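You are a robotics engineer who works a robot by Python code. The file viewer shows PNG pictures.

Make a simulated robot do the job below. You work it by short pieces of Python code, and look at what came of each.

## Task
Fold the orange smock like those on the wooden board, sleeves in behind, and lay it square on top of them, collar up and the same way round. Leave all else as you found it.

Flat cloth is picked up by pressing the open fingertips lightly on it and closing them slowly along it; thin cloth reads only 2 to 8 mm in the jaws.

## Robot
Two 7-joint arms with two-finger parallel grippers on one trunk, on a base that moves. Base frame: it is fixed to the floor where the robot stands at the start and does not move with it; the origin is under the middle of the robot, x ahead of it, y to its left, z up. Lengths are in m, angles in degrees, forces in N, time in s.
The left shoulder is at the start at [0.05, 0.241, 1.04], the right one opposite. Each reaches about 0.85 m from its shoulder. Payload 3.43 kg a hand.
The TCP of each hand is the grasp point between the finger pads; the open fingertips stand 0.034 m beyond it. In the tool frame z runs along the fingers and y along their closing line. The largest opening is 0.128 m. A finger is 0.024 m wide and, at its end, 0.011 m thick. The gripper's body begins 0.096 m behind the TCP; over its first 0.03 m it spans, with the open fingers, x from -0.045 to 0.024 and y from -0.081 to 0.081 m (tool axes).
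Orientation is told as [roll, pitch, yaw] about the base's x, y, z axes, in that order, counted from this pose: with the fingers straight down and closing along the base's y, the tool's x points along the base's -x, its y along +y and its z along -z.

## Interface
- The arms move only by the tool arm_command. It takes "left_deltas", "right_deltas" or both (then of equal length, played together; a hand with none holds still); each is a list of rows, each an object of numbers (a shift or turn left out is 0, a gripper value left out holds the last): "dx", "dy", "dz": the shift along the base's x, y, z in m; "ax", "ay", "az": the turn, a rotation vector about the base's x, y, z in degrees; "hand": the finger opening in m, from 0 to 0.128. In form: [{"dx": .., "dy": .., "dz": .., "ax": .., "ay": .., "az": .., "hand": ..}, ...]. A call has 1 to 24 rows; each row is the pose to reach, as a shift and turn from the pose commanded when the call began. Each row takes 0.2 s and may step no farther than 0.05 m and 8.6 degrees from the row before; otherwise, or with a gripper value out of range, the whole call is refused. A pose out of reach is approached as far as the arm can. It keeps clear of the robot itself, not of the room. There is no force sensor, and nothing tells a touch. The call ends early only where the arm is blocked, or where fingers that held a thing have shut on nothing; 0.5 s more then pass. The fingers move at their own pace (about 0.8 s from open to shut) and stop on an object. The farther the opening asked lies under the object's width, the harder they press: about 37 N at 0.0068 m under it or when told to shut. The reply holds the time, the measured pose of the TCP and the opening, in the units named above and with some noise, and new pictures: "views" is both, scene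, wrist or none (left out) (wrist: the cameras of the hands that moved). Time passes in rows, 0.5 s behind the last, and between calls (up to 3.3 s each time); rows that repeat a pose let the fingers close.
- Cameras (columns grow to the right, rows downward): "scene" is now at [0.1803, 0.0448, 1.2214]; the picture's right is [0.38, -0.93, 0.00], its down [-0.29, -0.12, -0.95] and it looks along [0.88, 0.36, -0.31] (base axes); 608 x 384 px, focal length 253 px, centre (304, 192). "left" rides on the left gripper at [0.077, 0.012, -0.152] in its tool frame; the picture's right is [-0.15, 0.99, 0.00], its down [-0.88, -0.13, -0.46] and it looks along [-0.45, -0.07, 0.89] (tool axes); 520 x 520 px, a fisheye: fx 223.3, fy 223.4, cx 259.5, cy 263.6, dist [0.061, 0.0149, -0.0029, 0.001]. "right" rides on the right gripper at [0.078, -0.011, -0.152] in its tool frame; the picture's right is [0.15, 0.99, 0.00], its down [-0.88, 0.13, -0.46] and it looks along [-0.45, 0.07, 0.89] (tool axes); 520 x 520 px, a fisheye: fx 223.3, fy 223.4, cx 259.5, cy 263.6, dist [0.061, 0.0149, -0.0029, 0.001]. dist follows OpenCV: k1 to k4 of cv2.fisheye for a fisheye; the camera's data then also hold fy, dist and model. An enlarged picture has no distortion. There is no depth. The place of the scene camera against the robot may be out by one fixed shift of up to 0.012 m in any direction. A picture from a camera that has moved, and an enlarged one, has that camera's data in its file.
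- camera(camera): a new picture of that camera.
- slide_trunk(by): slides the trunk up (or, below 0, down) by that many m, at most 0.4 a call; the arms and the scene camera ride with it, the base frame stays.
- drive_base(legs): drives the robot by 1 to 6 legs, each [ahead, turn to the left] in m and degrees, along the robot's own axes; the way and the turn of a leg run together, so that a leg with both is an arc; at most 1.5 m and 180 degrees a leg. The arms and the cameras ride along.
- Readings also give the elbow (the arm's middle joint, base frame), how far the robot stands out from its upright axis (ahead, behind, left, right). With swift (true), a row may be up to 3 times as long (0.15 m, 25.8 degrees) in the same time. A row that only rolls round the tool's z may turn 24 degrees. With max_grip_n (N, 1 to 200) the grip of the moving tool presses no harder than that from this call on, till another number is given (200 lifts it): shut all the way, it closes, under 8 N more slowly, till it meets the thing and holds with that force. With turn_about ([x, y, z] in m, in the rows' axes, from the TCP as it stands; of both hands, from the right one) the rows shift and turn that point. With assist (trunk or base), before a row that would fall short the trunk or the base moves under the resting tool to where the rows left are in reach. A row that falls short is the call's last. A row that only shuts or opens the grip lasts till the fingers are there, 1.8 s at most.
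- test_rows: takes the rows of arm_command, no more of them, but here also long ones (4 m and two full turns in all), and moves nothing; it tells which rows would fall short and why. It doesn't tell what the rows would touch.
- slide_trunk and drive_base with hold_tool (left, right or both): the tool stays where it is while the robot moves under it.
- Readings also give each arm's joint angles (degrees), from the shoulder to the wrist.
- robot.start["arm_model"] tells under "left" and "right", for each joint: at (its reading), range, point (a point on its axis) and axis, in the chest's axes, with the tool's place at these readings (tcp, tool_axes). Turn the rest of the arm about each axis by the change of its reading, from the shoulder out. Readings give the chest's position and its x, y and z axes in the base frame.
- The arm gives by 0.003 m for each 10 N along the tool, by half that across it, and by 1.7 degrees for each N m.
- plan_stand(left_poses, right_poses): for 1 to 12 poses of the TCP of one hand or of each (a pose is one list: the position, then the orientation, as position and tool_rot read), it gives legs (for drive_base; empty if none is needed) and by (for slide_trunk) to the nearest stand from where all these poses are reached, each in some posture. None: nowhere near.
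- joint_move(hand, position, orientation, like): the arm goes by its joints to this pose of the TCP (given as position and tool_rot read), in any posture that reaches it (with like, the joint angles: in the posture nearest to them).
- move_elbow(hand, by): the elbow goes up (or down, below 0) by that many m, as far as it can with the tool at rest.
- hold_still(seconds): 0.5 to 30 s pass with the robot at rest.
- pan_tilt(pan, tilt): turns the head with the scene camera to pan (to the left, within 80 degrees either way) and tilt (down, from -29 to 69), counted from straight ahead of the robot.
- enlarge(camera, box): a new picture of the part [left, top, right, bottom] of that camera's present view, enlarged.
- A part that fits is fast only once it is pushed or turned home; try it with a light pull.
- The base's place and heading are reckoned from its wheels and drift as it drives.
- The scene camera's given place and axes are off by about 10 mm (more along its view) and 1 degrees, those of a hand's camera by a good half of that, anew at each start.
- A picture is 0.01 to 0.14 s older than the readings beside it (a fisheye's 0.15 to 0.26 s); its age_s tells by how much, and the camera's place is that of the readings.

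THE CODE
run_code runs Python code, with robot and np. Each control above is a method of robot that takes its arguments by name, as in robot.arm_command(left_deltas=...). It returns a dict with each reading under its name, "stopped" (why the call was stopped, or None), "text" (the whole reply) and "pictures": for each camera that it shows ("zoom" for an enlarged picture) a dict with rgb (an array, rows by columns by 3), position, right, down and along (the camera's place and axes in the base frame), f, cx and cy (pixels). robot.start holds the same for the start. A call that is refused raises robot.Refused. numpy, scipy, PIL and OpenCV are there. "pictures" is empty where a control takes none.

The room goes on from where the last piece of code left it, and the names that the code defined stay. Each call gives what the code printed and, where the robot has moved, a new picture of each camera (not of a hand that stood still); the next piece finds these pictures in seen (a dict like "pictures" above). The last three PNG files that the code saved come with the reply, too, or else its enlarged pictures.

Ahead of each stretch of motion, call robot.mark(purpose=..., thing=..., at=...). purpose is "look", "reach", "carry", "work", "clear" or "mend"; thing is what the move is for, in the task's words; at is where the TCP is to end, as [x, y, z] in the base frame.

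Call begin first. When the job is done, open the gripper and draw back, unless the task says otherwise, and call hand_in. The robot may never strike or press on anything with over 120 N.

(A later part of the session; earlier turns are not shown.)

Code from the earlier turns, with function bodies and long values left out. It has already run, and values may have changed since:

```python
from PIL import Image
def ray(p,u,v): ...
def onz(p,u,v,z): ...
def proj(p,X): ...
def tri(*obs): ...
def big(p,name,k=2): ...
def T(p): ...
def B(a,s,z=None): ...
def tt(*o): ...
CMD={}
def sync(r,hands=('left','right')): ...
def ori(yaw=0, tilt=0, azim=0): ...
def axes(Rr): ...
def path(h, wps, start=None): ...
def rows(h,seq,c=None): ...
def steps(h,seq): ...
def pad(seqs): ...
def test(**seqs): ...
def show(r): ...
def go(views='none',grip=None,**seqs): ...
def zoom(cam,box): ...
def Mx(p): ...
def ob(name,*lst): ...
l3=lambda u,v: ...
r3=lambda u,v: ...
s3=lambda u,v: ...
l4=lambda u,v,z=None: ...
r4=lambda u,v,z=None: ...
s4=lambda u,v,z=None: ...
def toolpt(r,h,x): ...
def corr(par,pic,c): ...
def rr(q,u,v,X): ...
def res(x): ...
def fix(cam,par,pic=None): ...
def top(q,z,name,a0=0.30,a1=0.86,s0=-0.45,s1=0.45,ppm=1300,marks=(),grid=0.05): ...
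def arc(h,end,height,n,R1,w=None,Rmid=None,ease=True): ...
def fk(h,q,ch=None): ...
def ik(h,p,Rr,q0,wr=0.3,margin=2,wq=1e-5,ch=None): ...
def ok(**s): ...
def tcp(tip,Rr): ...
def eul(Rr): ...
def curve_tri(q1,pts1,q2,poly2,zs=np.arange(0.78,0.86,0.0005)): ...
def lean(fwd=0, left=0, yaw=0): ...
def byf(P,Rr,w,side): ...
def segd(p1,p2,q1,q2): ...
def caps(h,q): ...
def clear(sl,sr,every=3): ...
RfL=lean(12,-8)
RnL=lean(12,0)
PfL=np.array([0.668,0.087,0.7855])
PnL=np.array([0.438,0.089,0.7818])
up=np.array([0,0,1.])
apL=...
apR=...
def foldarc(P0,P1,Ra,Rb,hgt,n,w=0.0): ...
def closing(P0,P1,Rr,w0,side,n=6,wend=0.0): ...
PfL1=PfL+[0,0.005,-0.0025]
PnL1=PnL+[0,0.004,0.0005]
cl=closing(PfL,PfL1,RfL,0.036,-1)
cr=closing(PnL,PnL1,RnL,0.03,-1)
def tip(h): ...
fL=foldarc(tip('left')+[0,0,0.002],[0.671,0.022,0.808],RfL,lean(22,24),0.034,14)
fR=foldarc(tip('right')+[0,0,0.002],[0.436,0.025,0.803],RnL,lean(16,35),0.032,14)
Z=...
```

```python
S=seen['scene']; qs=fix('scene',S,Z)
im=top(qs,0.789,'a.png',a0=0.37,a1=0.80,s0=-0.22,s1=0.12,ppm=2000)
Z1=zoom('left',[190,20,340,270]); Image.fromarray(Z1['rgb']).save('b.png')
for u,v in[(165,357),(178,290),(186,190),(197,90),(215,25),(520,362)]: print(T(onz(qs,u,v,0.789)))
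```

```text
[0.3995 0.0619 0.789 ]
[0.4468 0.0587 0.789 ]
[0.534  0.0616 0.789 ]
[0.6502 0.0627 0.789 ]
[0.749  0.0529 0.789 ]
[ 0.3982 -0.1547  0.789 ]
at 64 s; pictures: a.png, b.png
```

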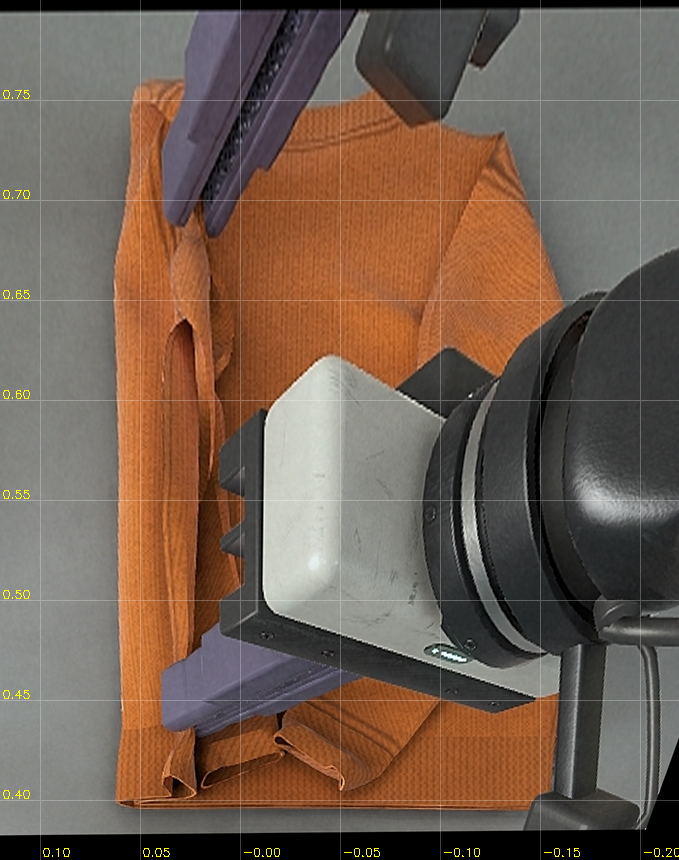

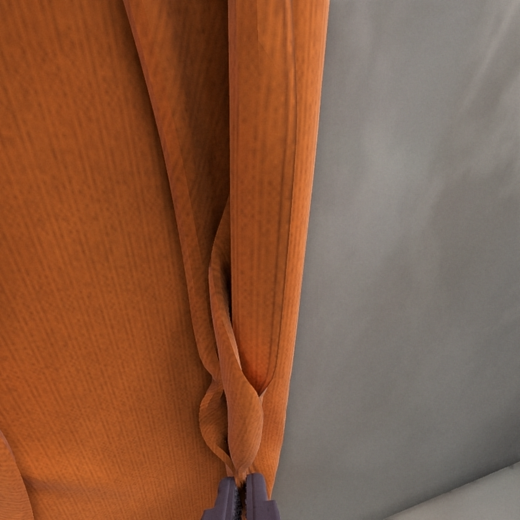

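```python
def comb(h,side,Rb,zc,extra=0.010,w=0.022,sweep=0.035):
    # side: +1 if the outer finger is at +y; inward is -side in s
    t=tip(h); Ra=CMD[h]['R']; i=np.array([0,-side,0.])
    t1=t+extra*i-0.002*up; o=t1.copy(); o[2]=zc
    return [(2,tcp(t1,Ra),None,0.0),(1,None,None,0.012),(3,byf(o,Rb,w,side),Rb,w),(4,byf(o+sweep*i+0.002*up,Rb,w,side),None,None),(3,byf(o+(sweep+0.02)*i+0.05*up,Rb,w,side),None,None)]
wl=comb('left',1,lean(22,12),0.813); wr=comb('right',1,lean(16,16),0.808)
sl=path('left',wl+[(6,[0.60,-0.03,0.93],lean(24,0),0.03)]); sr=path('right',wr+[(6,[0.44,-0.16,0.90],lean(12,8),0.03)])
clear(sl,sr)
if ok(left=sl,right=sr):
    robot.mark(purpose='clear',thing='left side of the orange smock',at=list(B(*sl[-1]['p'])))
    r=go(left=sl,right=sr)
    Z1=zoom('left',[110,100,410,340]); Z2=zoom('right',[200,110,480,390]); Z=zoom('scene',[220,135,420,285])
```

```text
2 (np.float64(0.034), 'fore', 'body') {'left': 0.0, 'right': 0.0} [  96.2  -18.8 -109.1   35.2   79.4  -90.2   58.4] [  85.6   43.3  -91.   128.7 -108.1   52.8  -95.1]
5 (np.float64(0.039), 'cam', 'body') {'left': 0.0, 'right': 0.0} [  98.8   -7.  -103.7   52.2   80.9  -83.2   62.5] [  96.1   28.6  -93.   124.1 -103.2   72.6  -83.8]
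8 (np.float64(0.039), 'cam', 'body') {'left': 0.0, 'right': 0.0} [  98.   -12.7 -103.4   44.7   81.3  -83.6   60.6] [  96.3   33.9  -93.   126.9 -102.5   72.2  -86.5]
11 (np.float64(0.023), 'fore', 'body') {'left': 0.0, 'right': 0.0} [  99.9  -19.9 -101.6   33.3   82.9  -86.3   55.4] [ 99.8  38.6 -89.3 128.2 -95.6  74.5 -90.6]
14 (np.float64(0.026), 'cam', 'body') {'left': 0.0, 'right': 0.0} [104.1 -14.2 -98.3  43.1  84.5 -86.5  58.4] [102.7  42.7 -87.3 127.4 -89.1  78.7 -95.4]
17 (np.float64(0.01), 'cam', 'body') {'left': 0.0, 'right': 0.0} [107.   -0.5 -95.   67.6  84.9 -84.8  68.7] [ 104.    49.7  -87.2  126.1  -84.9   83.5 -103.6]
18 (np.float64(0.032), 'cam', 'body') {'left': 0.0, 'right': 0.0} [107.4   4.5 -94.1  76.2  84.7 -83.9  72.2] [ 104.2   52.6  -87.4  125.5  -84.    85.1 -107. ]
{'left': (np.float64(0.0222), np.float64(4.0)), 'right': (np.float64(0.0227), np.float64(6.3))} 19
left hand would fall short: row 12, 13, 14 (row 12: the arm would meet the robot's body; short by 0.013 m and 0.0 degrees; another posture of the arm reaches the last pose; with assist the robot looks for a place from which the rows are in reach)
at 64 s; pictures: scene
```

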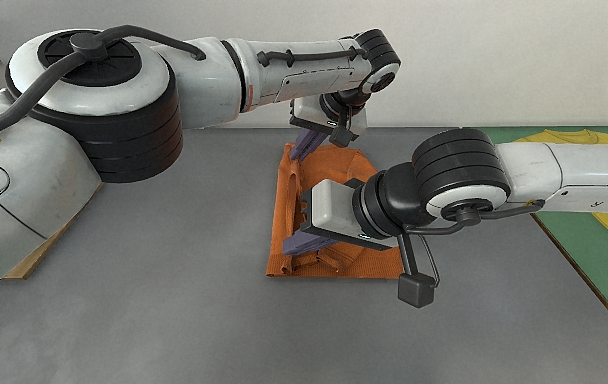

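```python
wl=comb('left',1,lean(22,5),0.813); wr=comb('right',1,lean(16,16),0.808)
wl[-1]=(3,wl[-2][1]+[-0.005,-0.008,0.05],lean(22,-5),None)
sl=path('left',wl+[(8,[0.56,0.11,0.92],lean(16,-8),0.03)]); sr=path('right',wr+[(8,[0.52,-0.22,0.91],lean(14,8),0.034)])
clear(sl,sr)
if ok(left=sl,right=sr):
    robot.mark(purpose='clear',thing='left side of the orange smock',at=list(B(*sl[-1]['p'])))
    r=go(left=sl,right=sr)
    Z1=zoom('left',[70,100,330,360]); Z2=zoom('right',[250,110,500,360]); Z=zoom('scene',[220,135,420,285])
```

```text
2 (np.float64(0.034), 'fore', 'body') {'left': 0.0, 'right': 0.0} [  96.2  -18.8 -109.1   35.2   79.4  -90.2   58.4] [  85.6   43.3  -91.   128.7 -108.1   52.8  -95.1]
5 (np.float64(0.039), 'cam', 'body') {'left': 0.0, 'right': 0.0} [ 9.870e+01  1.000e-01 -1.009e+02  6.050e+01  8.110e+01 -7.860e+01
  6.310e+01] [  96.1   28.6  -93.   124.1 -103.2   72.6  -83.8]
8 (np.float64(0.039), 'cam', 'body') {'left': 0.0, 'right': 0.0} [  98.2   -5.3 -100.5   54.4   81.5  -79.1   62.3] [  96.3   33.9  -93.   126.9 -102.5   72.2  -86.5]
11 (np.float64(0.039), 'cam', 'body') {'left': 0.0, 'right': 0.0} [100.4  -2.4 -96.2  57.3  84.  -77.6  60.8] [ 99.8  38.6 -89.4 128.2 -95.7  74.4 -90.5]
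14 (np.float64(0.034), 'cam', 'body') {'left': 0.0, 'right': 0.0} [102.2   3.2 -93.   63.7  86.9 -78.2  60.6] [102.7  43.3 -87.1 127.2 -89.6  78.1 -96.3]
17 (np.float64(0.078), 'body', 'body') {'left': 0.0, 'right': 0.0} [103.7  15.7 -91.7  79.4  89.3 -80.2  63.6] [ 103.3   50.   -86.9  121.6  -86.2   81.7 -108.7]
20 (np.float64(0.169), 'body', 'body') {'left': 0.0, 'right': 0.0} [104.8  34.8 -90.3  98.6  92.4 -82.   63.6] [ 102.9   55.7  -87.8  109.8  -85.5   84.9 -126. ]
{'left': (np.float64(0.0384), np.float64(6.3)), 'right': (np.float64(0.0345), np.float64(6.3))} 21
every row is in reach
left at [0.5599 0.11   0.9196] cmd [0.56 0.11 0.92] rot [ -8.2 -16.2   0.2] w 0.0288 q [92.0, 33.6, -73.8, 99.1, 83.2, -92.5, 63.5] elbow [0.3613 0.3984 1.056 ]
right at [ 0.5195 -0.2208  0.9099] cmd [ 0.52 -0.22  0.91] rot [  8.3 -13.9  -0. ] w 0.0322 q [103.1, 56.1, -88.2, 110.0, -85.2, 84.5, -126.3] elbow [ 0.2781 -0.4858  1.084 ]
t 69.6 chest [0.043  0.0017 1.0406] stopped None
at 70 s; pictures: scene, right, left, 106_zoom.png, 107_zoom.png, 108_zoom.png
```

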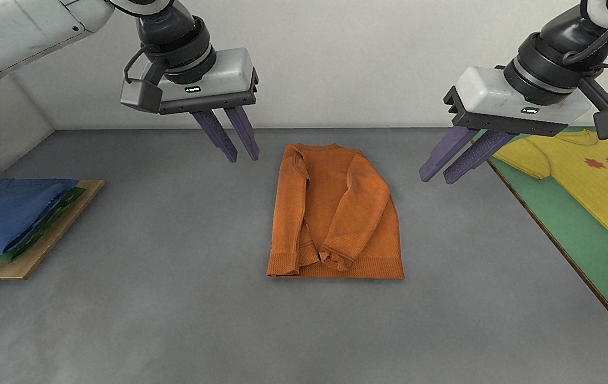

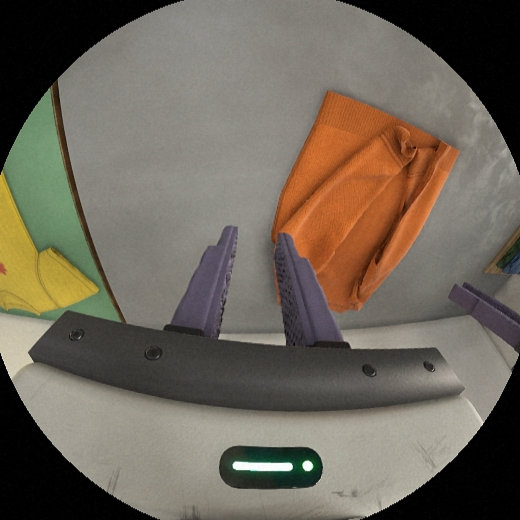

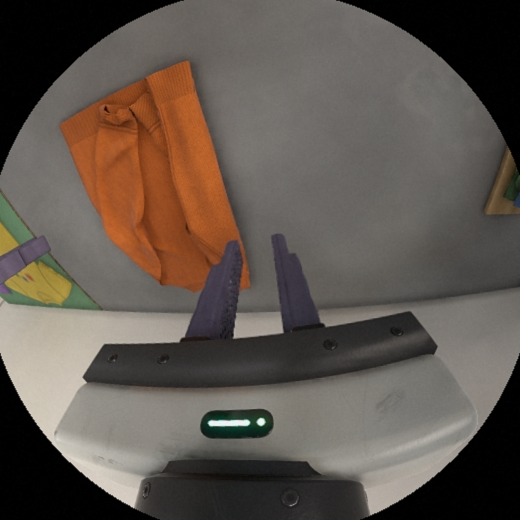

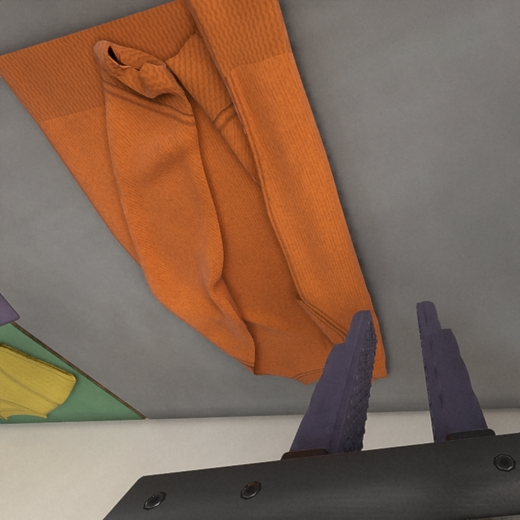

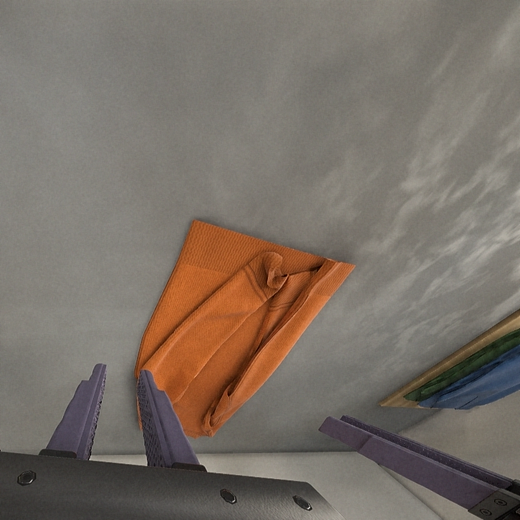

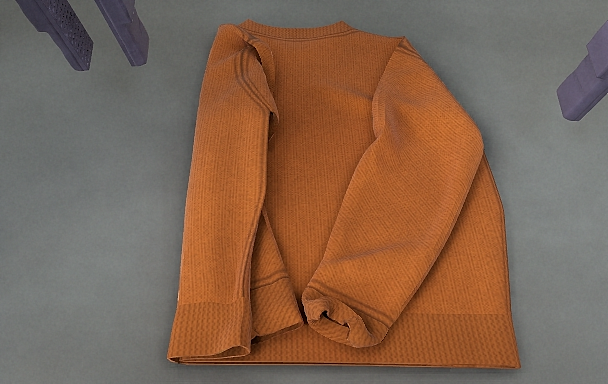

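```python
S=seen['scene']; qs=fix('scene',S,Z); Lp=seen['left']; Rp=seen['right']; qw=fix('left',Lp,Z1); qr_=fix('right',Rp,Z2)
a=top(qs,0.789,'a.png',a0=0.37,a1=0.80,s0=-0.22,s1=0.1,ppm=1800); b=top(fix('right',Rp),0.789,'a.png',a0=0.37,a1=0.80,s0=-0.22,s1=0.1,ppm=1800)
Image.fromarray(np.hstack([a,b])).save('a.png')
print('shR',tt((qs,405,37),(qw,254,373))); print('pitR',tt((qs,484,140),(qw,150,291),(qr_,137,376))); print('hemR',tt((qs,521,367),(qr_,193,219)))
print('hemLflap',tt((qs,250,352),(qr_,327,259)),'hemLfold',tt((qs,167,357),(qr_,355,265)))
print('shL',tt((qs,246,36),(qr_,205,430)), 'pitL',tt((qs,277,115),(qw,298,302)))
```

```text
shR (array([ 0.7161, -0.1286,  0.799 ]), array([0.0009, 0.0009]))
pitR (array([ 0.579 , -0.174 ,  0.7988]), array([0.0024, 0.0023, 0.0017]))
hemR (array([ 0.3968, -0.1573,  0.7842]), array([0.0013, 0.0013]))
hemLflap (array([0.3996, 0.0092, 0.7947]), array([0.0013, 0.0013])) hemLfold (array([0.3982, 0.0599, 0.7886]), array([0.002, 0.002]))
shL (array([0.7221, 0.0213, 0.7927]), array([0.0029, 0.0029])) pitL (array([ 0.601 , -0.0081,  0.8079]), array([0.0016, 0.0016]))
at 70 s; pictures: a.png
```

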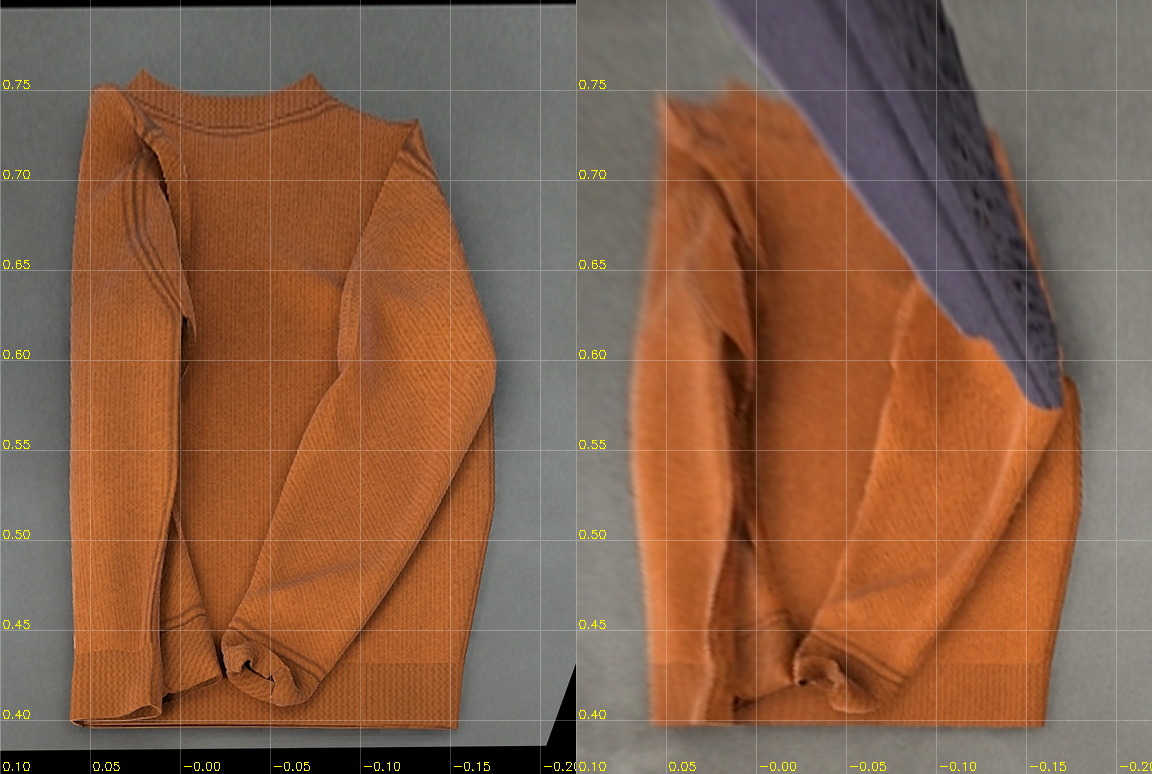

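```python
RfR=lean(12,8); RnR=lean(12,-3)
PfR=np.array([0.670,-0.123,0.7865]); PnR=np.array([0.438,-0.136,0.7822])
apR=path('right',[(8,byf(PfR+0.06*up+[0,-0.004,0],RfR,0.038,1),RfR,0.038),(5,byf(PfR+0.02*up,RfR,0.038,1),None,None),(2,byf(PfR,RfR,0.038,1),None,None)])
apL=path('left',[(6,[0.46,-0.02,0.905],lean(14,-5),0.03),(5,byf(PnR+0.045*up+[0,0.006,0],RnR,0.03,1),RnR,0.03),(2,byf(PnR+0.012*up,RnR,0.03,1),None,None),(2,byf(PnR,RnR,0.03,1),None,None)])
fR=foldarc(PfR+[0,-0.006,0],[0.673,-0.064,0.810],RfR,lean(22,-26),0.034,9); fL=foldarc(PnR+[0,-0.006,0],[0.436,-0.062,0.804],RnR,lean(16,-35),0.032,9)
clear(apL+fL,apR+fR)
if ok(left=apL+fL,right=apR+fR):
    robot.mark(purpose='reach',thing='right side of the orange smock',at=list(B(*apR[-1]['p'])))
    r=go(left=apL,right=apR)
    Z1=zoom('left',[170,150,350,330]); Z2=zoom('right',[170,150,350,330])
```

```text
2 (np.float64(0.097), 'body', 'body') {'left': 0.0, 'right': 0.0} [ 93.6  25.3 -75.2 106.2  83.9 -95.9  78.9] [ 100.8   40.9  -89.5   89.2  -86.5   82.9 -132. ]
5 (np.float64(0.081), 'body', 'cam') {'left': 0.0, 'right': 0.0} [ 94.5  13.1 -77.4 104.6  83.5 -97.3  89.8] [  98.5   30.   -90.1   72.2  -86.7   81.6 -138.4]
8 (np.float64(0.054), 'body', 'cam') {'left': 0.0, 'right': 0.0} [ 94.2  -3.4 -80.8  92.6  81.4 -96.2  94.6] [  96.8   27.1  -90.6   67.8  -87.1   80.3 -139.9]
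11 (np.float64(0.053), 'body', 'fore') {'left': 0.0, 'right': 0.0} [ 91.2 -11.  -84.9  84.9  78.5 -93.1  94.8] [  94.6   27.1  -91.5   68.5  -88.3   77.8 -139.3]
14 (np.float64(0.057), 'body', 'cam') {'left': 0.0, 'right': 0.0} [ 88.7 -11.2 -87.6  84.8  76.3 -90.7  95.3] [  92.    27.3  -92.5   68.9  -89.7   74.9 -139. ]
17 (np.float64(0.05), 'body', 'cam') {'left': 0.0, 'right': 0.0} [ 88.    1.5 -82.9 100.4  74.6 -86.4  96.5] [  97.9   18.5  -96.    68.3  -94.8   81.7 -128.7]
20 (np.float64(0.046), 'body', 'cam') {'left': 0.0, 'right': 0.0} [ 82.5  20.2 -78.6 117.7  71.3 -77.1  93.3] [ 100.5    3.3 -101.2   59.3  -99.8   89.  -121.2]
23 (np.float64(0.041), 'body', 'cam') {'left': 0.0, 'right': 0.0} [ 74.1  31.7 -78.7 124.3  65.6 -64.6  87.5] [  97.5   -7.8 -107.    49.5 -104.3   92.2 -118.1]
{'left': (np.float64(0.0327), np.float64(4.3)), 'right': (np.float64(0.0314), np.float64(4.7))} 24
every row is in reach
left at [ 0.4308 -0.1491  0.8184] cmd [ 0.4308 -0.1492  0.8162] rot [ -3.  -12.2  -0.1] w 0.0288 q [88.4, -11.2, -87.2, 84.9, 75.8, -91.1, 95.1] elbow [0.393  0.1634 1.034 ]
right at [ 0.6631 -0.1463  0.8194] cmd [ 0.6635 -0.1465  0.8168] rot [  8.1 -12.2   0.1] w 0.0384 q [91.8, 27.5, -92.0, 69.2, -90.0, 75.0, -139.1] elbow [ 0.3771 -0.3645  1.05  ]
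t 72.9 chest [0.0423 0.0018 1.0414] stopped None
at 73 s; pictures: scene, right, left, 112_zoom.png, 113_zoom.png
```

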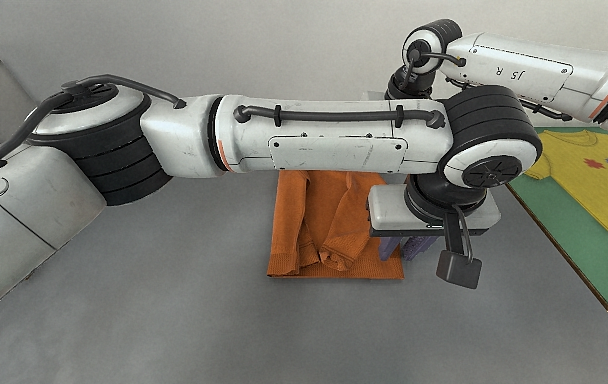

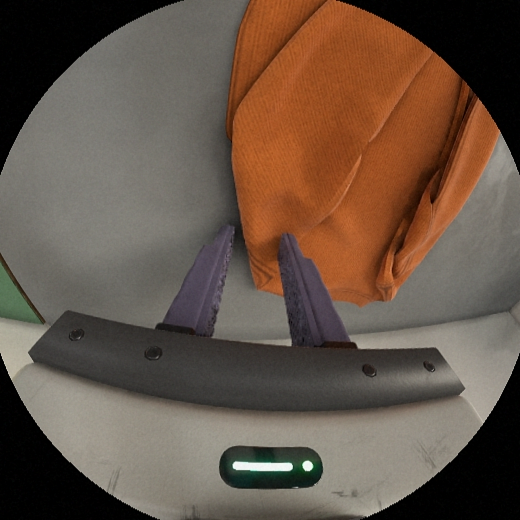

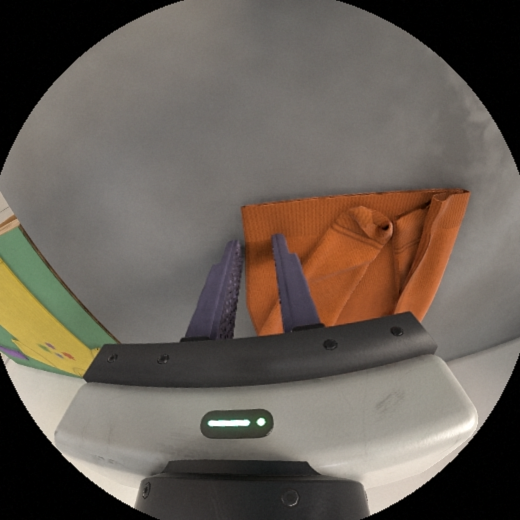

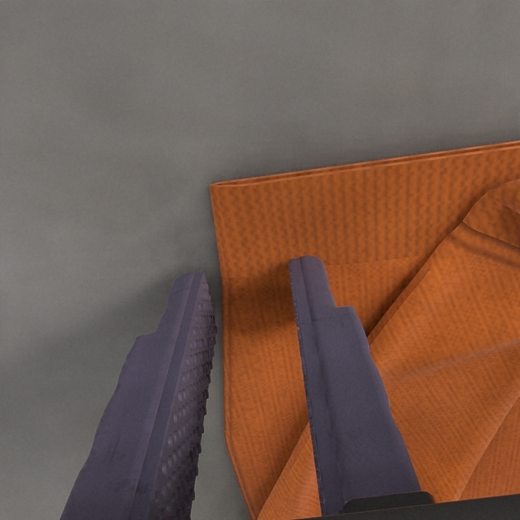

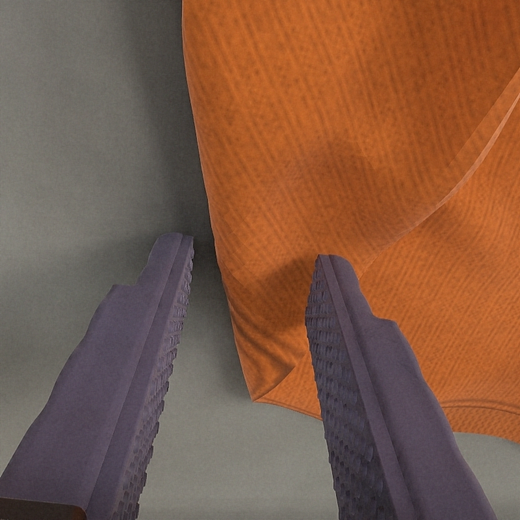

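```python
PfR1=PfR+[0,-0.005,-0.0025]; PnR1=PnR+[0,-0.003,0.0003]
cr=closing(PfR,PfR1,RfR,0.038,1); cl=closing(PnR,PnR1,RnR,0.03,1)
robot.mark(purpose='work',thing='right side of the orange smock',at=list(B(*cr[-1]['p'])))
r=go(left=cl[:-1],right=cr[:-1])
Z1=zoom('left',[170,150,350,330]); Z2=zoom('right',[170,150,350,330])
```

```text
left at [ 0.4307 -0.1394  0.8177] cmd [ 0.4309 -0.1387  0.8158] rot [ -3.3 -12.2  -0.1] w 0.0 q [88.1, -9.1, -87.1, 87.6, 75.5, -91.1, 95.7] elbow [0.3956 0.1739 1.032 ]
right at [ 0.6631 -0.1349  0.819 ] cmd [ 0.663  -0.1342  0.8167] rot [  8.1 -12.3  -0.1] w 0.0034 q [91.8, 26.1, -92.1, 69.0, -90.4, 74.9, -137.6] elbow [ 0.3802 -0.3581  1.049 ]
t 74.7 chest [0.0426 0.0018 1.0412] stopped None
at 75 s; pictures: scene, right, left, 116_zoom.png, 117_zoom.png
```

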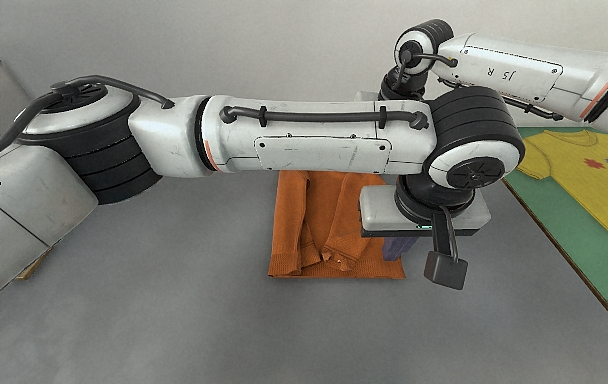

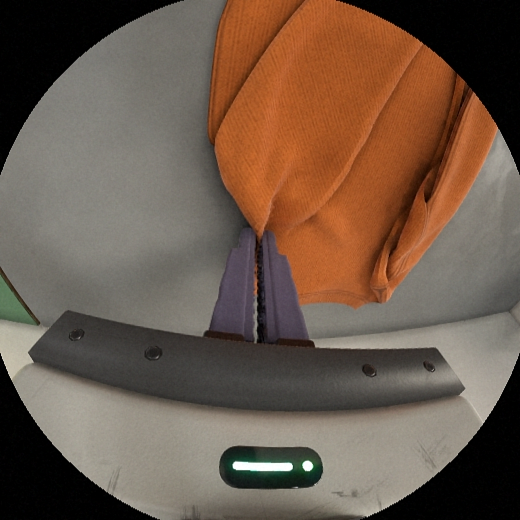

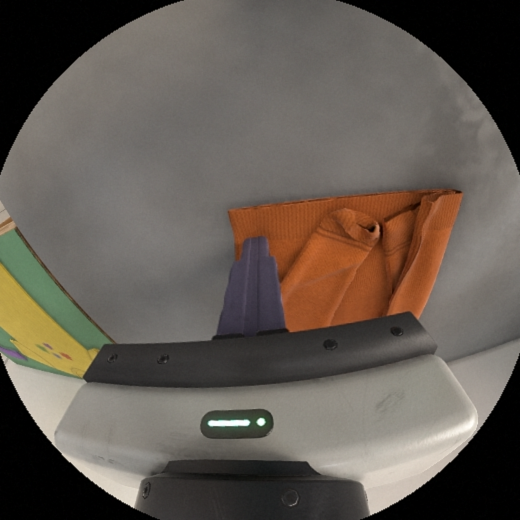

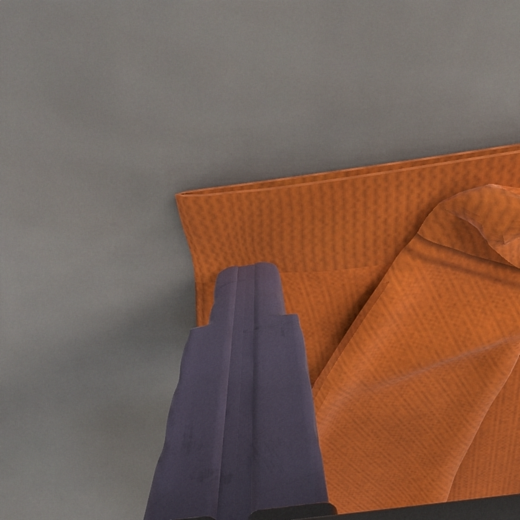

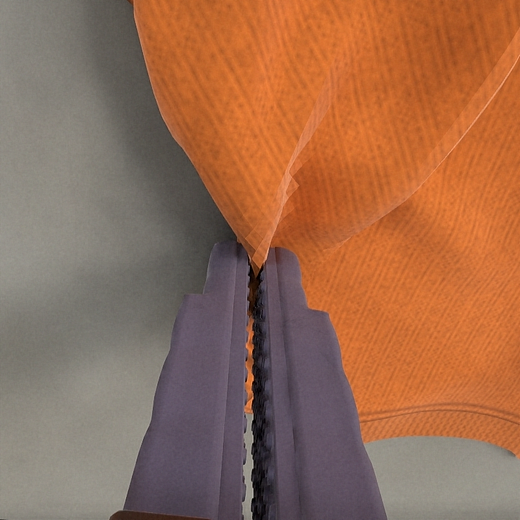

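```python
Lp=seen['left']; qw=fix('left',Lp,Z1)
print([T(onz(qw,u,v,0.784)) for u,v in[(177,195),(193,260),(196,320)]])
RnR=lean(2,-1.5); PnR=np.array([0.433,-0.131,0.7798]); w0=0.038
sl=path('left',[(2,CMD['left']['p']+0.018*up,lean(8,-2),0.012),(3,byf(PnR+0.016*up,RnR,w0,1),RnR,w0),(1,byf(PnR+0.010*up,RnR,w0,1),None,None),(2,byf(PnR,RnR,w0,1),None,None)])
cl=closing(PnR,PnR+[0,-0.005,0],RnR,w0,1,n=10)
clear(sl+cl,[CMD['right']])
if ok(left=sl+cl):
    robot.mark(purpose='mend',thing='right side of the orange smock',at=list(B(*cl[-1]['p'])))
    r=go(left=sl+cl)
    Z1=zoom('left',[170,150,350,330])
```

```text
[array([ 0.3986, -0.1582,  0.784 ]), array([ 0.4234, -0.159 ,  0.784 ]), array([ 0.4497, -0.1643,  0.784 ])]
2 (np.float64(0.037), 'body', 'fore') {'left': 0.0, 'right': 0.0} [ 88.8 -10.9 -83.6  80.6  81.7 -94.6  90.6] [  91.8   25.7  -92.1   68.5  -90.3   75.1 -137.8]
5 (np.float64(0.032), 'body', 'cam') {'left': 0.0, 'right': 0.0} [ 87.5 -12.9 -83.5  74.9  83.8 -94.6  87.2] [  91.8   25.7  -92.1   68.5  -90.3   75.1 -137.8]
8 (np.float64(0.033), 'body', 'cam') {'left': 0.0, 'right': 0.0} [ 86.5 -12.6 -84.3  75.3  83.1 -93.7  87.3] [  91.8   25.7  -92.1   68.5  -90.3   75.1 -137.8]
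11 (np.float64(0.033), 'body', 'cam') {'left': 0.0, 'right': 0.0} [ 86.4 -11.7 -84.3  76.4  83.1 -93.8  87.5] [  91.8   25.7  -92.1   68.5  -90.3   75.1 -137.8]
14 (np.float64(0.033), 'body', 'cam') {'left': 0.0, 'right': 0.0} [ 86.4 -10.9 -84.3  77.4  83.1 -93.9  87.8] [  91.8   25.7  -92.1   68.5  -90.3   75.1 -137.8]
17 (np.float64(0.034), 'body', 'cam') {'left': 0.0, 'right': 0.0} [ 86.3 -10.4 -84.3  78.1  83.2 -93.9  87.9] [  91.8   25.7  -92.1   68.5  -90.3   75.1 -137.8]
18 (np.float64(0.034), 'body', 'cam') {'left': 0.0, 'right': 0.0} [ 86.3 -10.4 -84.3  78.1  83.2 -93.9  87.9] [  91.8   25.7  -92.1   68.5  -90.3   75.1 -137.8]
{'left': (np.float64(0.0123), np.float64(2.1))} 19
every row is in reach
left at [ 0.4316 -0.1376  0.8164] cmd [ 0.4318 -0.1366  0.8138] rot [-1.6 -2.  -0.2] w 0.0025 q [87.0, -10.4, -84.7, 78.0, 84.0, -93.4, 87.7] elbow [0.3938 0.1669 1.027 ]
right at [ 0.6629 -0.135   0.8189] cmd [ 0.663  -0.1342  0.8167] rot [  8.1 -12.3  -0.1] w 0.0034 q [92.2, 26.1, -92.8, 69.0, -89.8, 74.5, -137.6] elbow [ 0.3802 -0.3581  1.051 ]
t 78.9 chest [0.0424 0.0016 1.0407] stopped None
at 79 s; pictures: scene, left, 121_zoom.png
```

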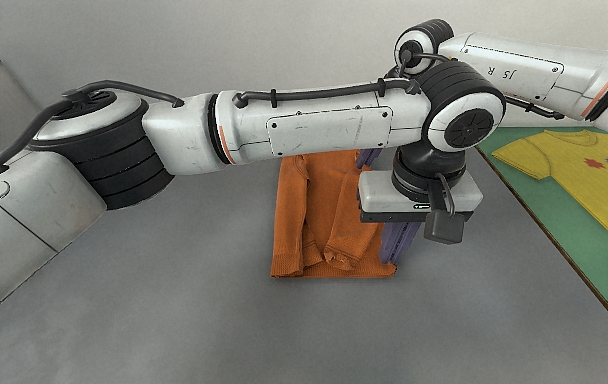

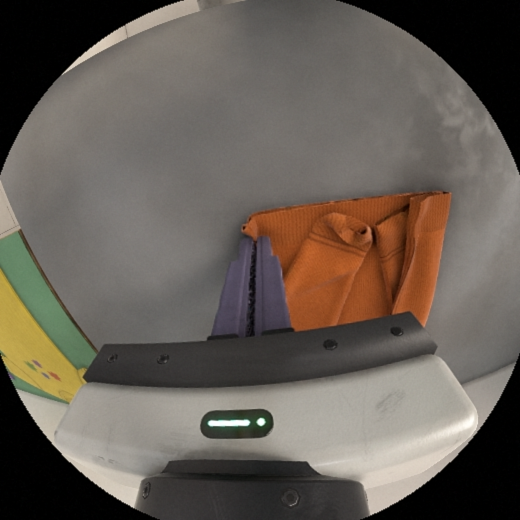

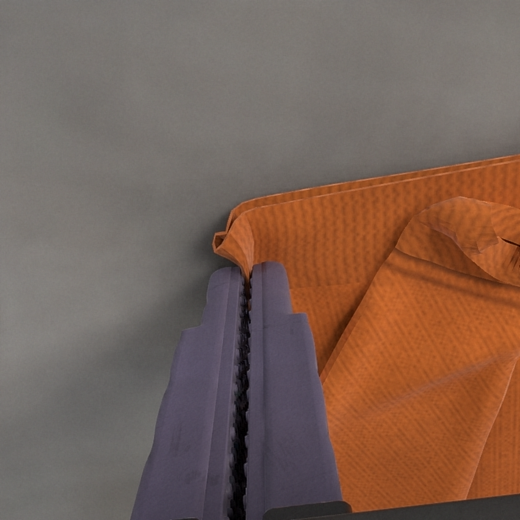

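```python
fR=foldarc(tip('right')+[0,0,0.002],[0.673,-0.072,0.810],RfR,lean(22,-26),0.034,14); fL=foldarc(tip('left')+[0,0,0.002],[0.431,-0.075,0.805],RnR,lean(14,-33),0.032,14)
clear(fL,fR,5)
if ok(left=fL,right=fR):
    robot.mark(purpose='work',thing='right side of the orange smock',at=list(B(*fR[-1]['p'])))
    r=go(left=fL,right=fR)
    S=robot.camera(camera='scene')['pictures']['scene']
    Z1=zoom('left',[150,130,410,390]); Z2=zoom('right',[170,20,350,270]); Z=zoom('scene',[220,135,420,285])
```

```text
4 (np.float64(0.034), 'body', 'cam') {'left': 0.0, 'right': 0.0} [ 86.7   1.2 -79.9  95.   81.2 -88.6  91.4] [  98.4   18.   -96.6   68.2  -94.9   82.  -128.1]
9 (np.float64(0.039), 'body', 'cam') {'left': 0.0, 'right': 0.0} [ 80.7  18.5 -76.2 114.7  74.4 -78.9  91.3] [ 100.5    2.4 -102.4   59.  -100.4   89.5 -120.5]
13 (np.float64(0.038), 'body', 'fore') {'left': 0.0, 'right': 0.0} [ 73.7  27.  -76.9 121.9  66.6 -69.4  89. ] [  97.9   -6.2 -107.3   51.6 -104.2   92.  -117.7]
{'left': (np.float64(0.0107), np.float64(2.9)), 'right': (np.float64(0.0106), np.float64(3.0))} 14
every row is in reach
left at [ 0.4243 -0.0564  0.8329] cmd [ 0.4241 -0.0565  0.8327] rot [-32.9 -14.    0.1] w 0.0025 q [74.6, 27.1, -77.8, 121.9, 66.8, -68.8, 89.5] elbow [0.3683 0.3669 0.969 ]
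right at [ 0.6613 -0.0575  0.8388] cmd [ 0.6616 -0.0571  0.8383] rot [-25.9 -22.3   0. ] w 0.0034 q [97.9, -5.9, -107.3, 52.4, -104.4, 91.9, -117.1] elbow [ 0.3973 -0.1886  1.077 ]
t 82.1 chest [0.043  0.0017 1.0408] stopped None
at 82 s; pictures: scene, right, left, 126_zoom.png, 127_zoom.png, 128_zoom.png
```

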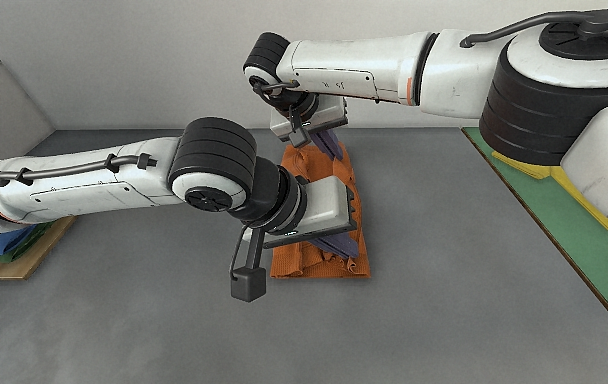

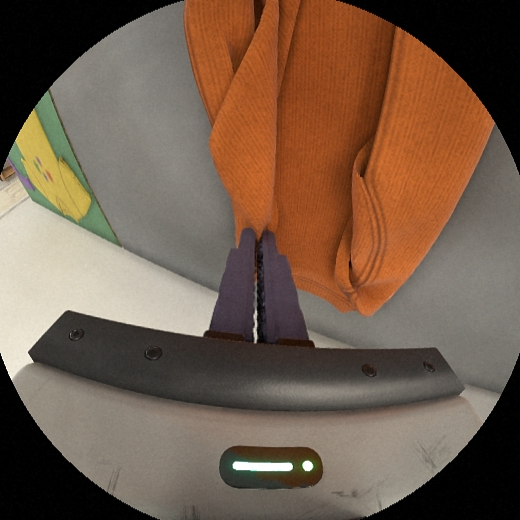

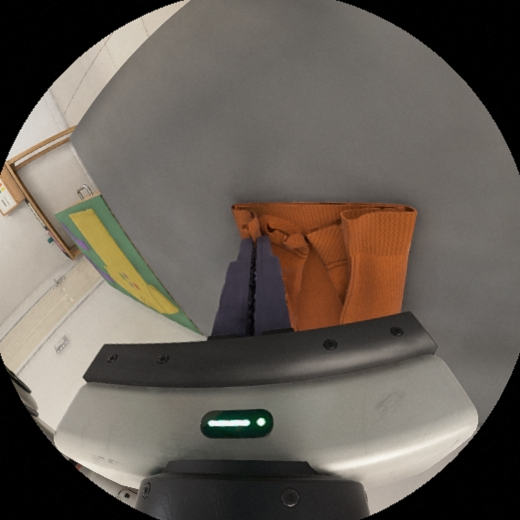

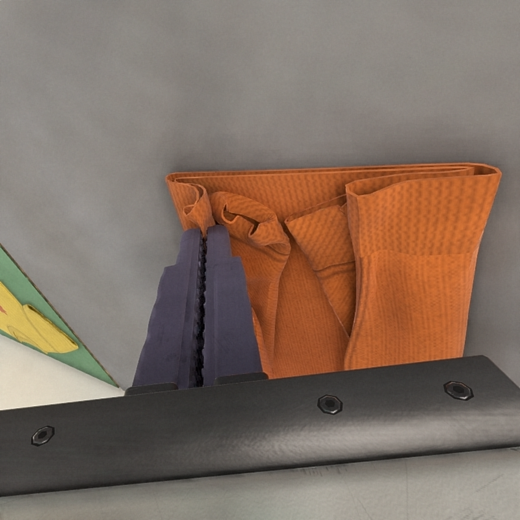

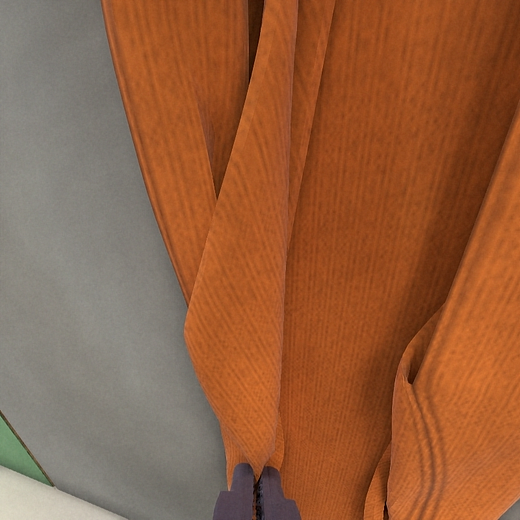

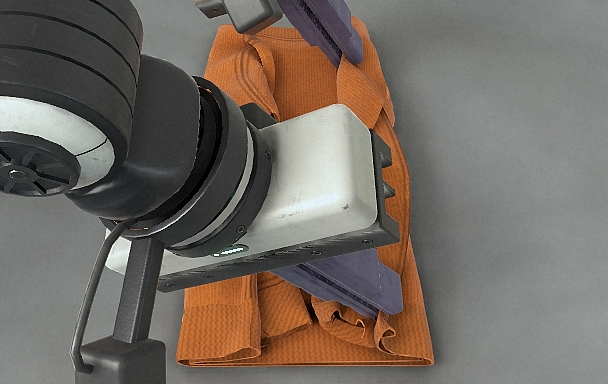

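```python
qs=fix('scene',S,Z); Rp=seen['right']; qr_=fix('right',Rp,Z2)
a=top(qs,0.795,'a.png',a0=0.37,a1=0.80,s0=-0.17,s1=0.1,ppm=1800); b=top(fix('right',Rp),0.795,'a.png',a0=0.37,a1=0.80,s0=-0.17,s1=0.1,ppm=1800)
Image.fromarray(np.hstack([a,b])).save('a.png')
print('pit',tt((qs,386,93),(qr_,185,335)))
curve_tri(qr_,[(104,20),(125,120),(155,220),(185,300)],qs,[(385,110),(394,125),(403,150),(411,190),(411,220),(407,260),(400,280)])
print([T(onz(qs,u,v,0.788)) for u,v in[(177,360),(434,364),(425,310),(412,250),(385,70),(365,22),(220,27)]])
Z4=zoom('scene',[320,140,385,285]); Image.fromarray(Z4['rgb']).save('b.png')
Z5=zoom('right',[130,0,330,130]); Image.fromarray(Z5['rgb']).save('c.png')
```

```text
pit (array([ 0.5851, -0.087 ,  0.8395]), array([0.0042, 0.0042]))
[ 0.5184 -0.0977  0.829 ] 0.1
[ 0.5332 -0.0975  0.8295] 0.3
[ 0.5533 -0.0974  0.8255] 0.1
[ 0.5777 -0.0986  0.8155] 0.0
[array([0.3986, 0.0546, 0.788 ]), array([ 0.3974, -0.1027,  0.788 ]), array([ 0.4345, -0.1033,  0.788 ]), array([ 0.4817, -0.102 ,  0.788 ]), array([ 0.6819, -0.1075,  0.788 ]), array([ 0.758 , -0.0967,  0.788 ]), array([0.7485, 0.048 , 0.788 ])]
at 82 s; pictures: a.png, b.png, c.png
```

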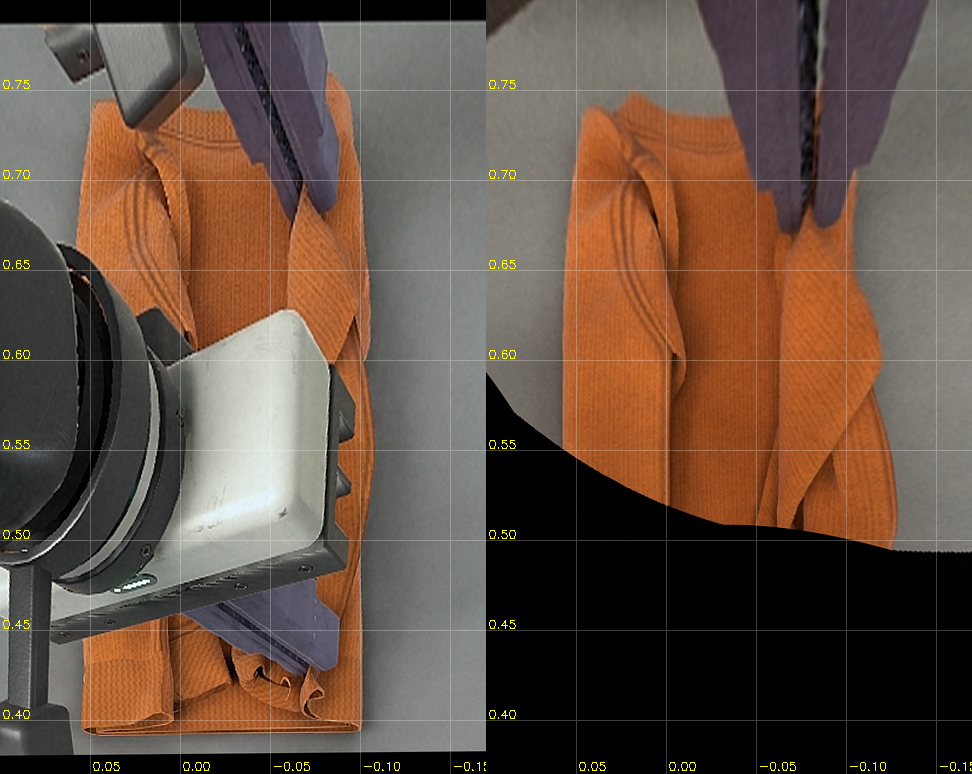

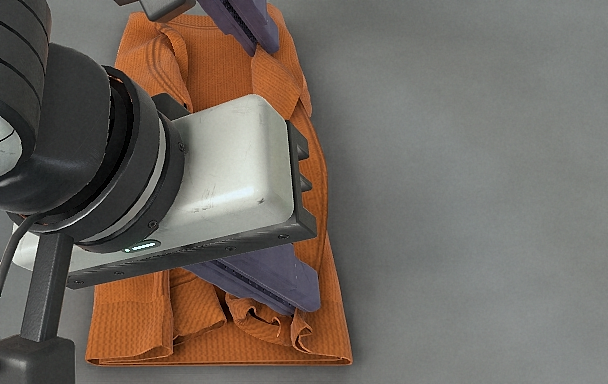

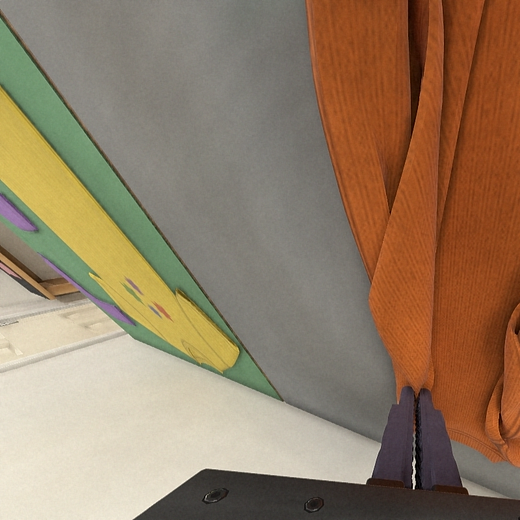

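```python
wr=comb('right',-1,lean(22,-6),0.814,extra=0.0,sweep=0.038)[1:]
wr[-1]=(3,wr[-2][1]+[0.0,0.004,0.055],lean(22,4),None)
sr=path('right',wr)
clear([CMD['left']],sr)
if ok(right=sr):
    robot.mark(purpose='clear',thing='right side of the orange smock',at=list(B(*sr[-1]['p'])))
    r=go(right=sr)
    S=robot.camera(camera='scene')['pictures']['scene']
    Z2=zoom('right',[130,30,390,290]); Z=zoom('scene',[220,135,420,285])
```

```text
2 (np.float64(0.042), 'body', 'cam') {'left': 0.0, 'right': 0.0} [ 74.6  27.2 -77.7 121.9  66.9 -68.7  89.4] [  98.8    5.4 -101.9   65.  -102.7   84.  -116.7]
5 (np.float64(0.041), 'body', 'cam') {'left': 0.0, 'right': 0.0} [ 74.6  27.2 -77.7 121.9  66.9 -68.7  89.4] [  98.2    7.5  -99.2   67.1 -101.6   80.1 -117.5]
8 (np.float64(0.041), 'body', 'cam') {'left': 0.0, 'right': 0.0} [ 74.6  27.2 -77.7 121.9  66.9 -68.7  89.4] [  98.3    6.1  -97.3   65.6 -100.3   78.9 -118.3]
10 (np.float64(0.054), 'body', 'cam') {'left': 0.0, 'right': 0.0} [ 74.6  27.2 -77.7 121.9  66.9 -68.7  89.4] [ 100.9   10.2  -92.5   67.8  -96.4   78.4 -121.9]
{'right': (np.float64(0.0256), np.float64(6.7))} 11
every row is in reach
left at [ 0.4243 -0.0565  0.8329] cmd [ 0.4241 -0.0565  0.8327] rot [-32.8 -13.9   0.1] w 0.0025 q [74.6, 27.1, -77.8, 121.8, 66.9, -68.8, 89.6] elbow [0.3686 0.366  0.969 ]
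right at [ 0.6606 -0.0157  0.9018] cmd [ 0.6608 -0.0155  0.9013] rot [  4.2 -22.   -0. ] w 0.0226 q [101.0, 10.3, -92.7, 68.0, -96.1, 78.2, -121.8] elbow [ 0.3962 -0.2749  1.099 ]
t 85.3 chest [0.043  0.0016 1.0407] stopped None
at 85 s; pictures: scene, right, 135_zoom.png, 136_zoom.png
```

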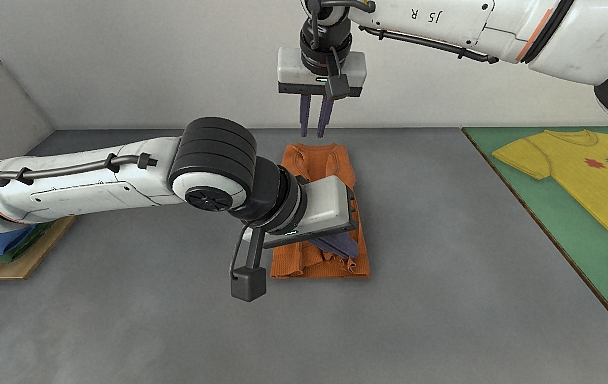

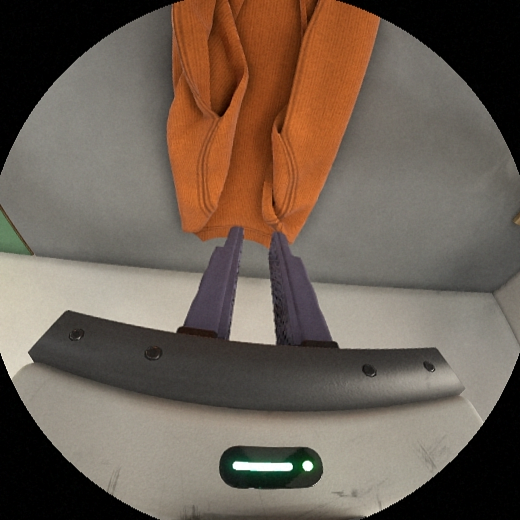

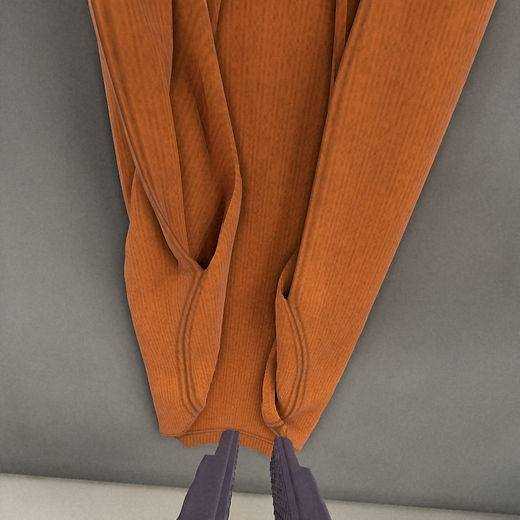

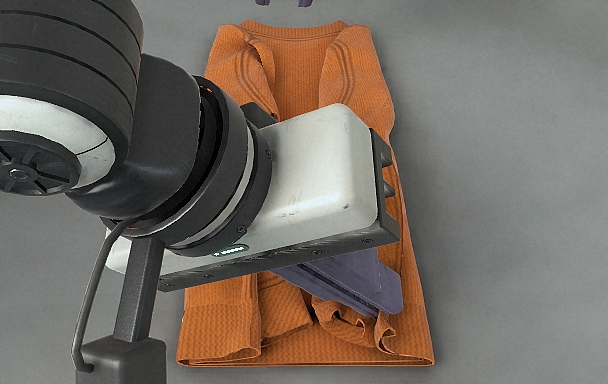

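```python
wl=comb('left',-1,lean(14,-8),0.811,extra=0.0,w=0.02,sweep=0.03)[1:]
wl[2]=(4,wl[2][1]+[0.012,0,0],None,None); wl[3]=(3,wl[2][1]+[0.005,0.02,0.05],None,None)
sl=path('left',wl+[(6,[0.42,0.10,0.92],lean(14,-14,-30),0.03)])
sr=path('right',[(10,[0.64,-0.10,0.91],lean(20,4,15),0.03),(7,[0.58,-0.16,0.91],lean(14,6,55),0.04)])
clear(sl,sr)
if ok(left=sl,right=sr):
    robot.mark(purpose='clear',thing='right side of the orange smock',at=list(B(*sl[-1]['p'])))
    r=go(left=sl,right=sr)
    S=robot.camera(camera='scene')['pictures']['scene']
    Z1=zoom('left',[100,130,360,390]); Z2=zoom('right',[150,130,410,390]); Z=zoom('scene',[220,135,420,285])
```

```text
2 (np.float64(0.055), 'body', 'cam') {'left': 0.0, 'right': 0.0} [ 84.1  14.7 -80.9 114.5  71.9 -85.   96.6] [ 101.5   14.3  -92.5   70.9  -95.3   78.8 -127.5]
5 (np.float64(0.05), 'body', 'cam') {'left': 0.0, 'right': 0.0} [ 87.6  10.6 -82.3 110.2  75.3 -91.8  97.3] [ 102.    18.8  -92.3   74.8  -94.5   79.5 -132.7]
8 (np.float64(0.052), 'body', 'cam') {'left': 0.0, 'right': 0.0} [ 88.5  15.2 -80.5 112.1  77.3 -92.4  94.5] [ 102.4   23.4  -92.2   79.1  -93.8   80.1 -137.7]
11 (np.float64(0.082), 'body', 'body') {'left': 0.0, 'right': 0.0} [ 92.2  19.8 -75.4 114.   83.4 -95.1  87. ] [ 102.5   28.7  -91.6   83.4  -91.8   80.8 -151.8]
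14 (np.float64(0.114), 'body', 'body') {'left': 0.0, 'right': 0.0} [ 91.4  31.6 -70.9 122.1  87.3 -94.1  68.4] [ 102.7   34.9  -90.8   89.6  -89.1   82.6 -169.1]
16 (np.float64(0.147), 'body', 'body') {'left': 0.0, 'right': 0.0188} [ 89.5  42.8 -67.  128.1  91.2 -92.8  53.4] [ 105.1   39.2  -93.1  100.5  -90.    82.5 -170. ]
{'left': (np.float64(0.0258), np.float64(8.3)), 'right': (np.float64(0.0141), np.float64(5.7))} 17
right hand would fall short: row 16, 17 (row 16: joint 7 at its end (1 is at the shoulder); short by 0.004 m and 2.0 degrees; another posture of the arm reaches the last pose; with assist the robot looks for a place from which the rows are in reach)
at 85 s; pictures: scene
```

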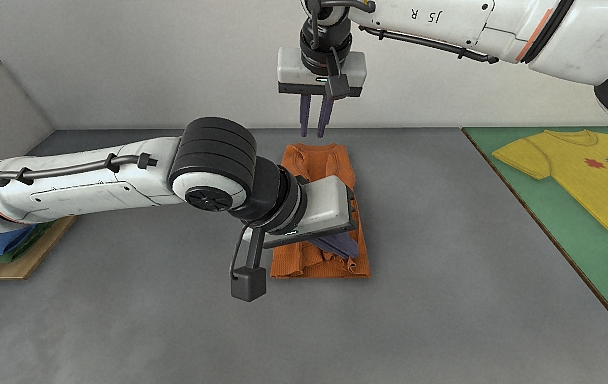

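```python
sr=path('right',[(17,[0.60,-0.16,0.92],lean(14,6,0),0.04)])
clear(sl,sr,6)
if ok(left=sl,right=sr):
    robot.mark(purpose='clear',thing='right side of the orange smock',at=list(B(*sl[-1]['p'])))
    r=go(left=sl,right=sr)
    S=robot.camera(camera='scene')['pictures']['scene']
    Z1=zoom('left',[100,130,360,390]); Z2=zoom('right',[220,60,480,320]); Z=zoom('scene',[220,135,420,285])
```

```text
5 (np.float64(0.039), 'body', 'cam') {'left': 0.0, 'right': 0.0} [ 87.7  10.6 -82.3 110.2  75.3 -91.8  97.3] [ 101.9   20.   -91.6   77.1  -93.2   80.5 -122.8]
11 (np.float64(0.056), 'body', 'cam') {'left': 0.0, 'right': 0.0} [ 92.1  19.7 -75.3 114.   83.3 -95.2  87. ] [ 102.6   29.2  -90.5   84.   -89.9   82.9 -125.4]
16 (np.float64(0.202), 'body', 'body') {'left': 0.0, 'right': 0.0} [ 89.2  42.7 -66.7 128.1  91.  -93.1  53.4] [ 103.2   36.4  -89.6   88.1  -86.9   85.2 -128.6]
{'left': (np.float64(0.0258), np.float64(8.3)), 'right': (np.float64(0.0093), np.float64(0.5))} 17
every row is in reach
left at [0.42   0.0997 0.92  ] cmd [0.42 0.1  0.92] rot [ -5.2 -19.2 -30.8] w 0.0295 q [89.0, 42.8, -66.5, 128.2, 91.1, -93.0, 53.4] elbow [0.3326 0.4402 1.043 ]
right at [ 0.5997 -0.1594  0.9201] cmd [ 0.6  -0.16  0.92] rot [  5.8 -14.1   0.1] w 0.0394 q [103.1, 36.4, -89.4, 88.3, -87.2, 85.4, -128.3] elbow [ 0.3476 -0.4069  1.099 ]
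t 89.3 chest [0.043  0.0016 1.0398] stopped None
at 89 s; pictures: scene, right, left, 143_zoom.png, 144_zoom.png, 145_zoom.png
```

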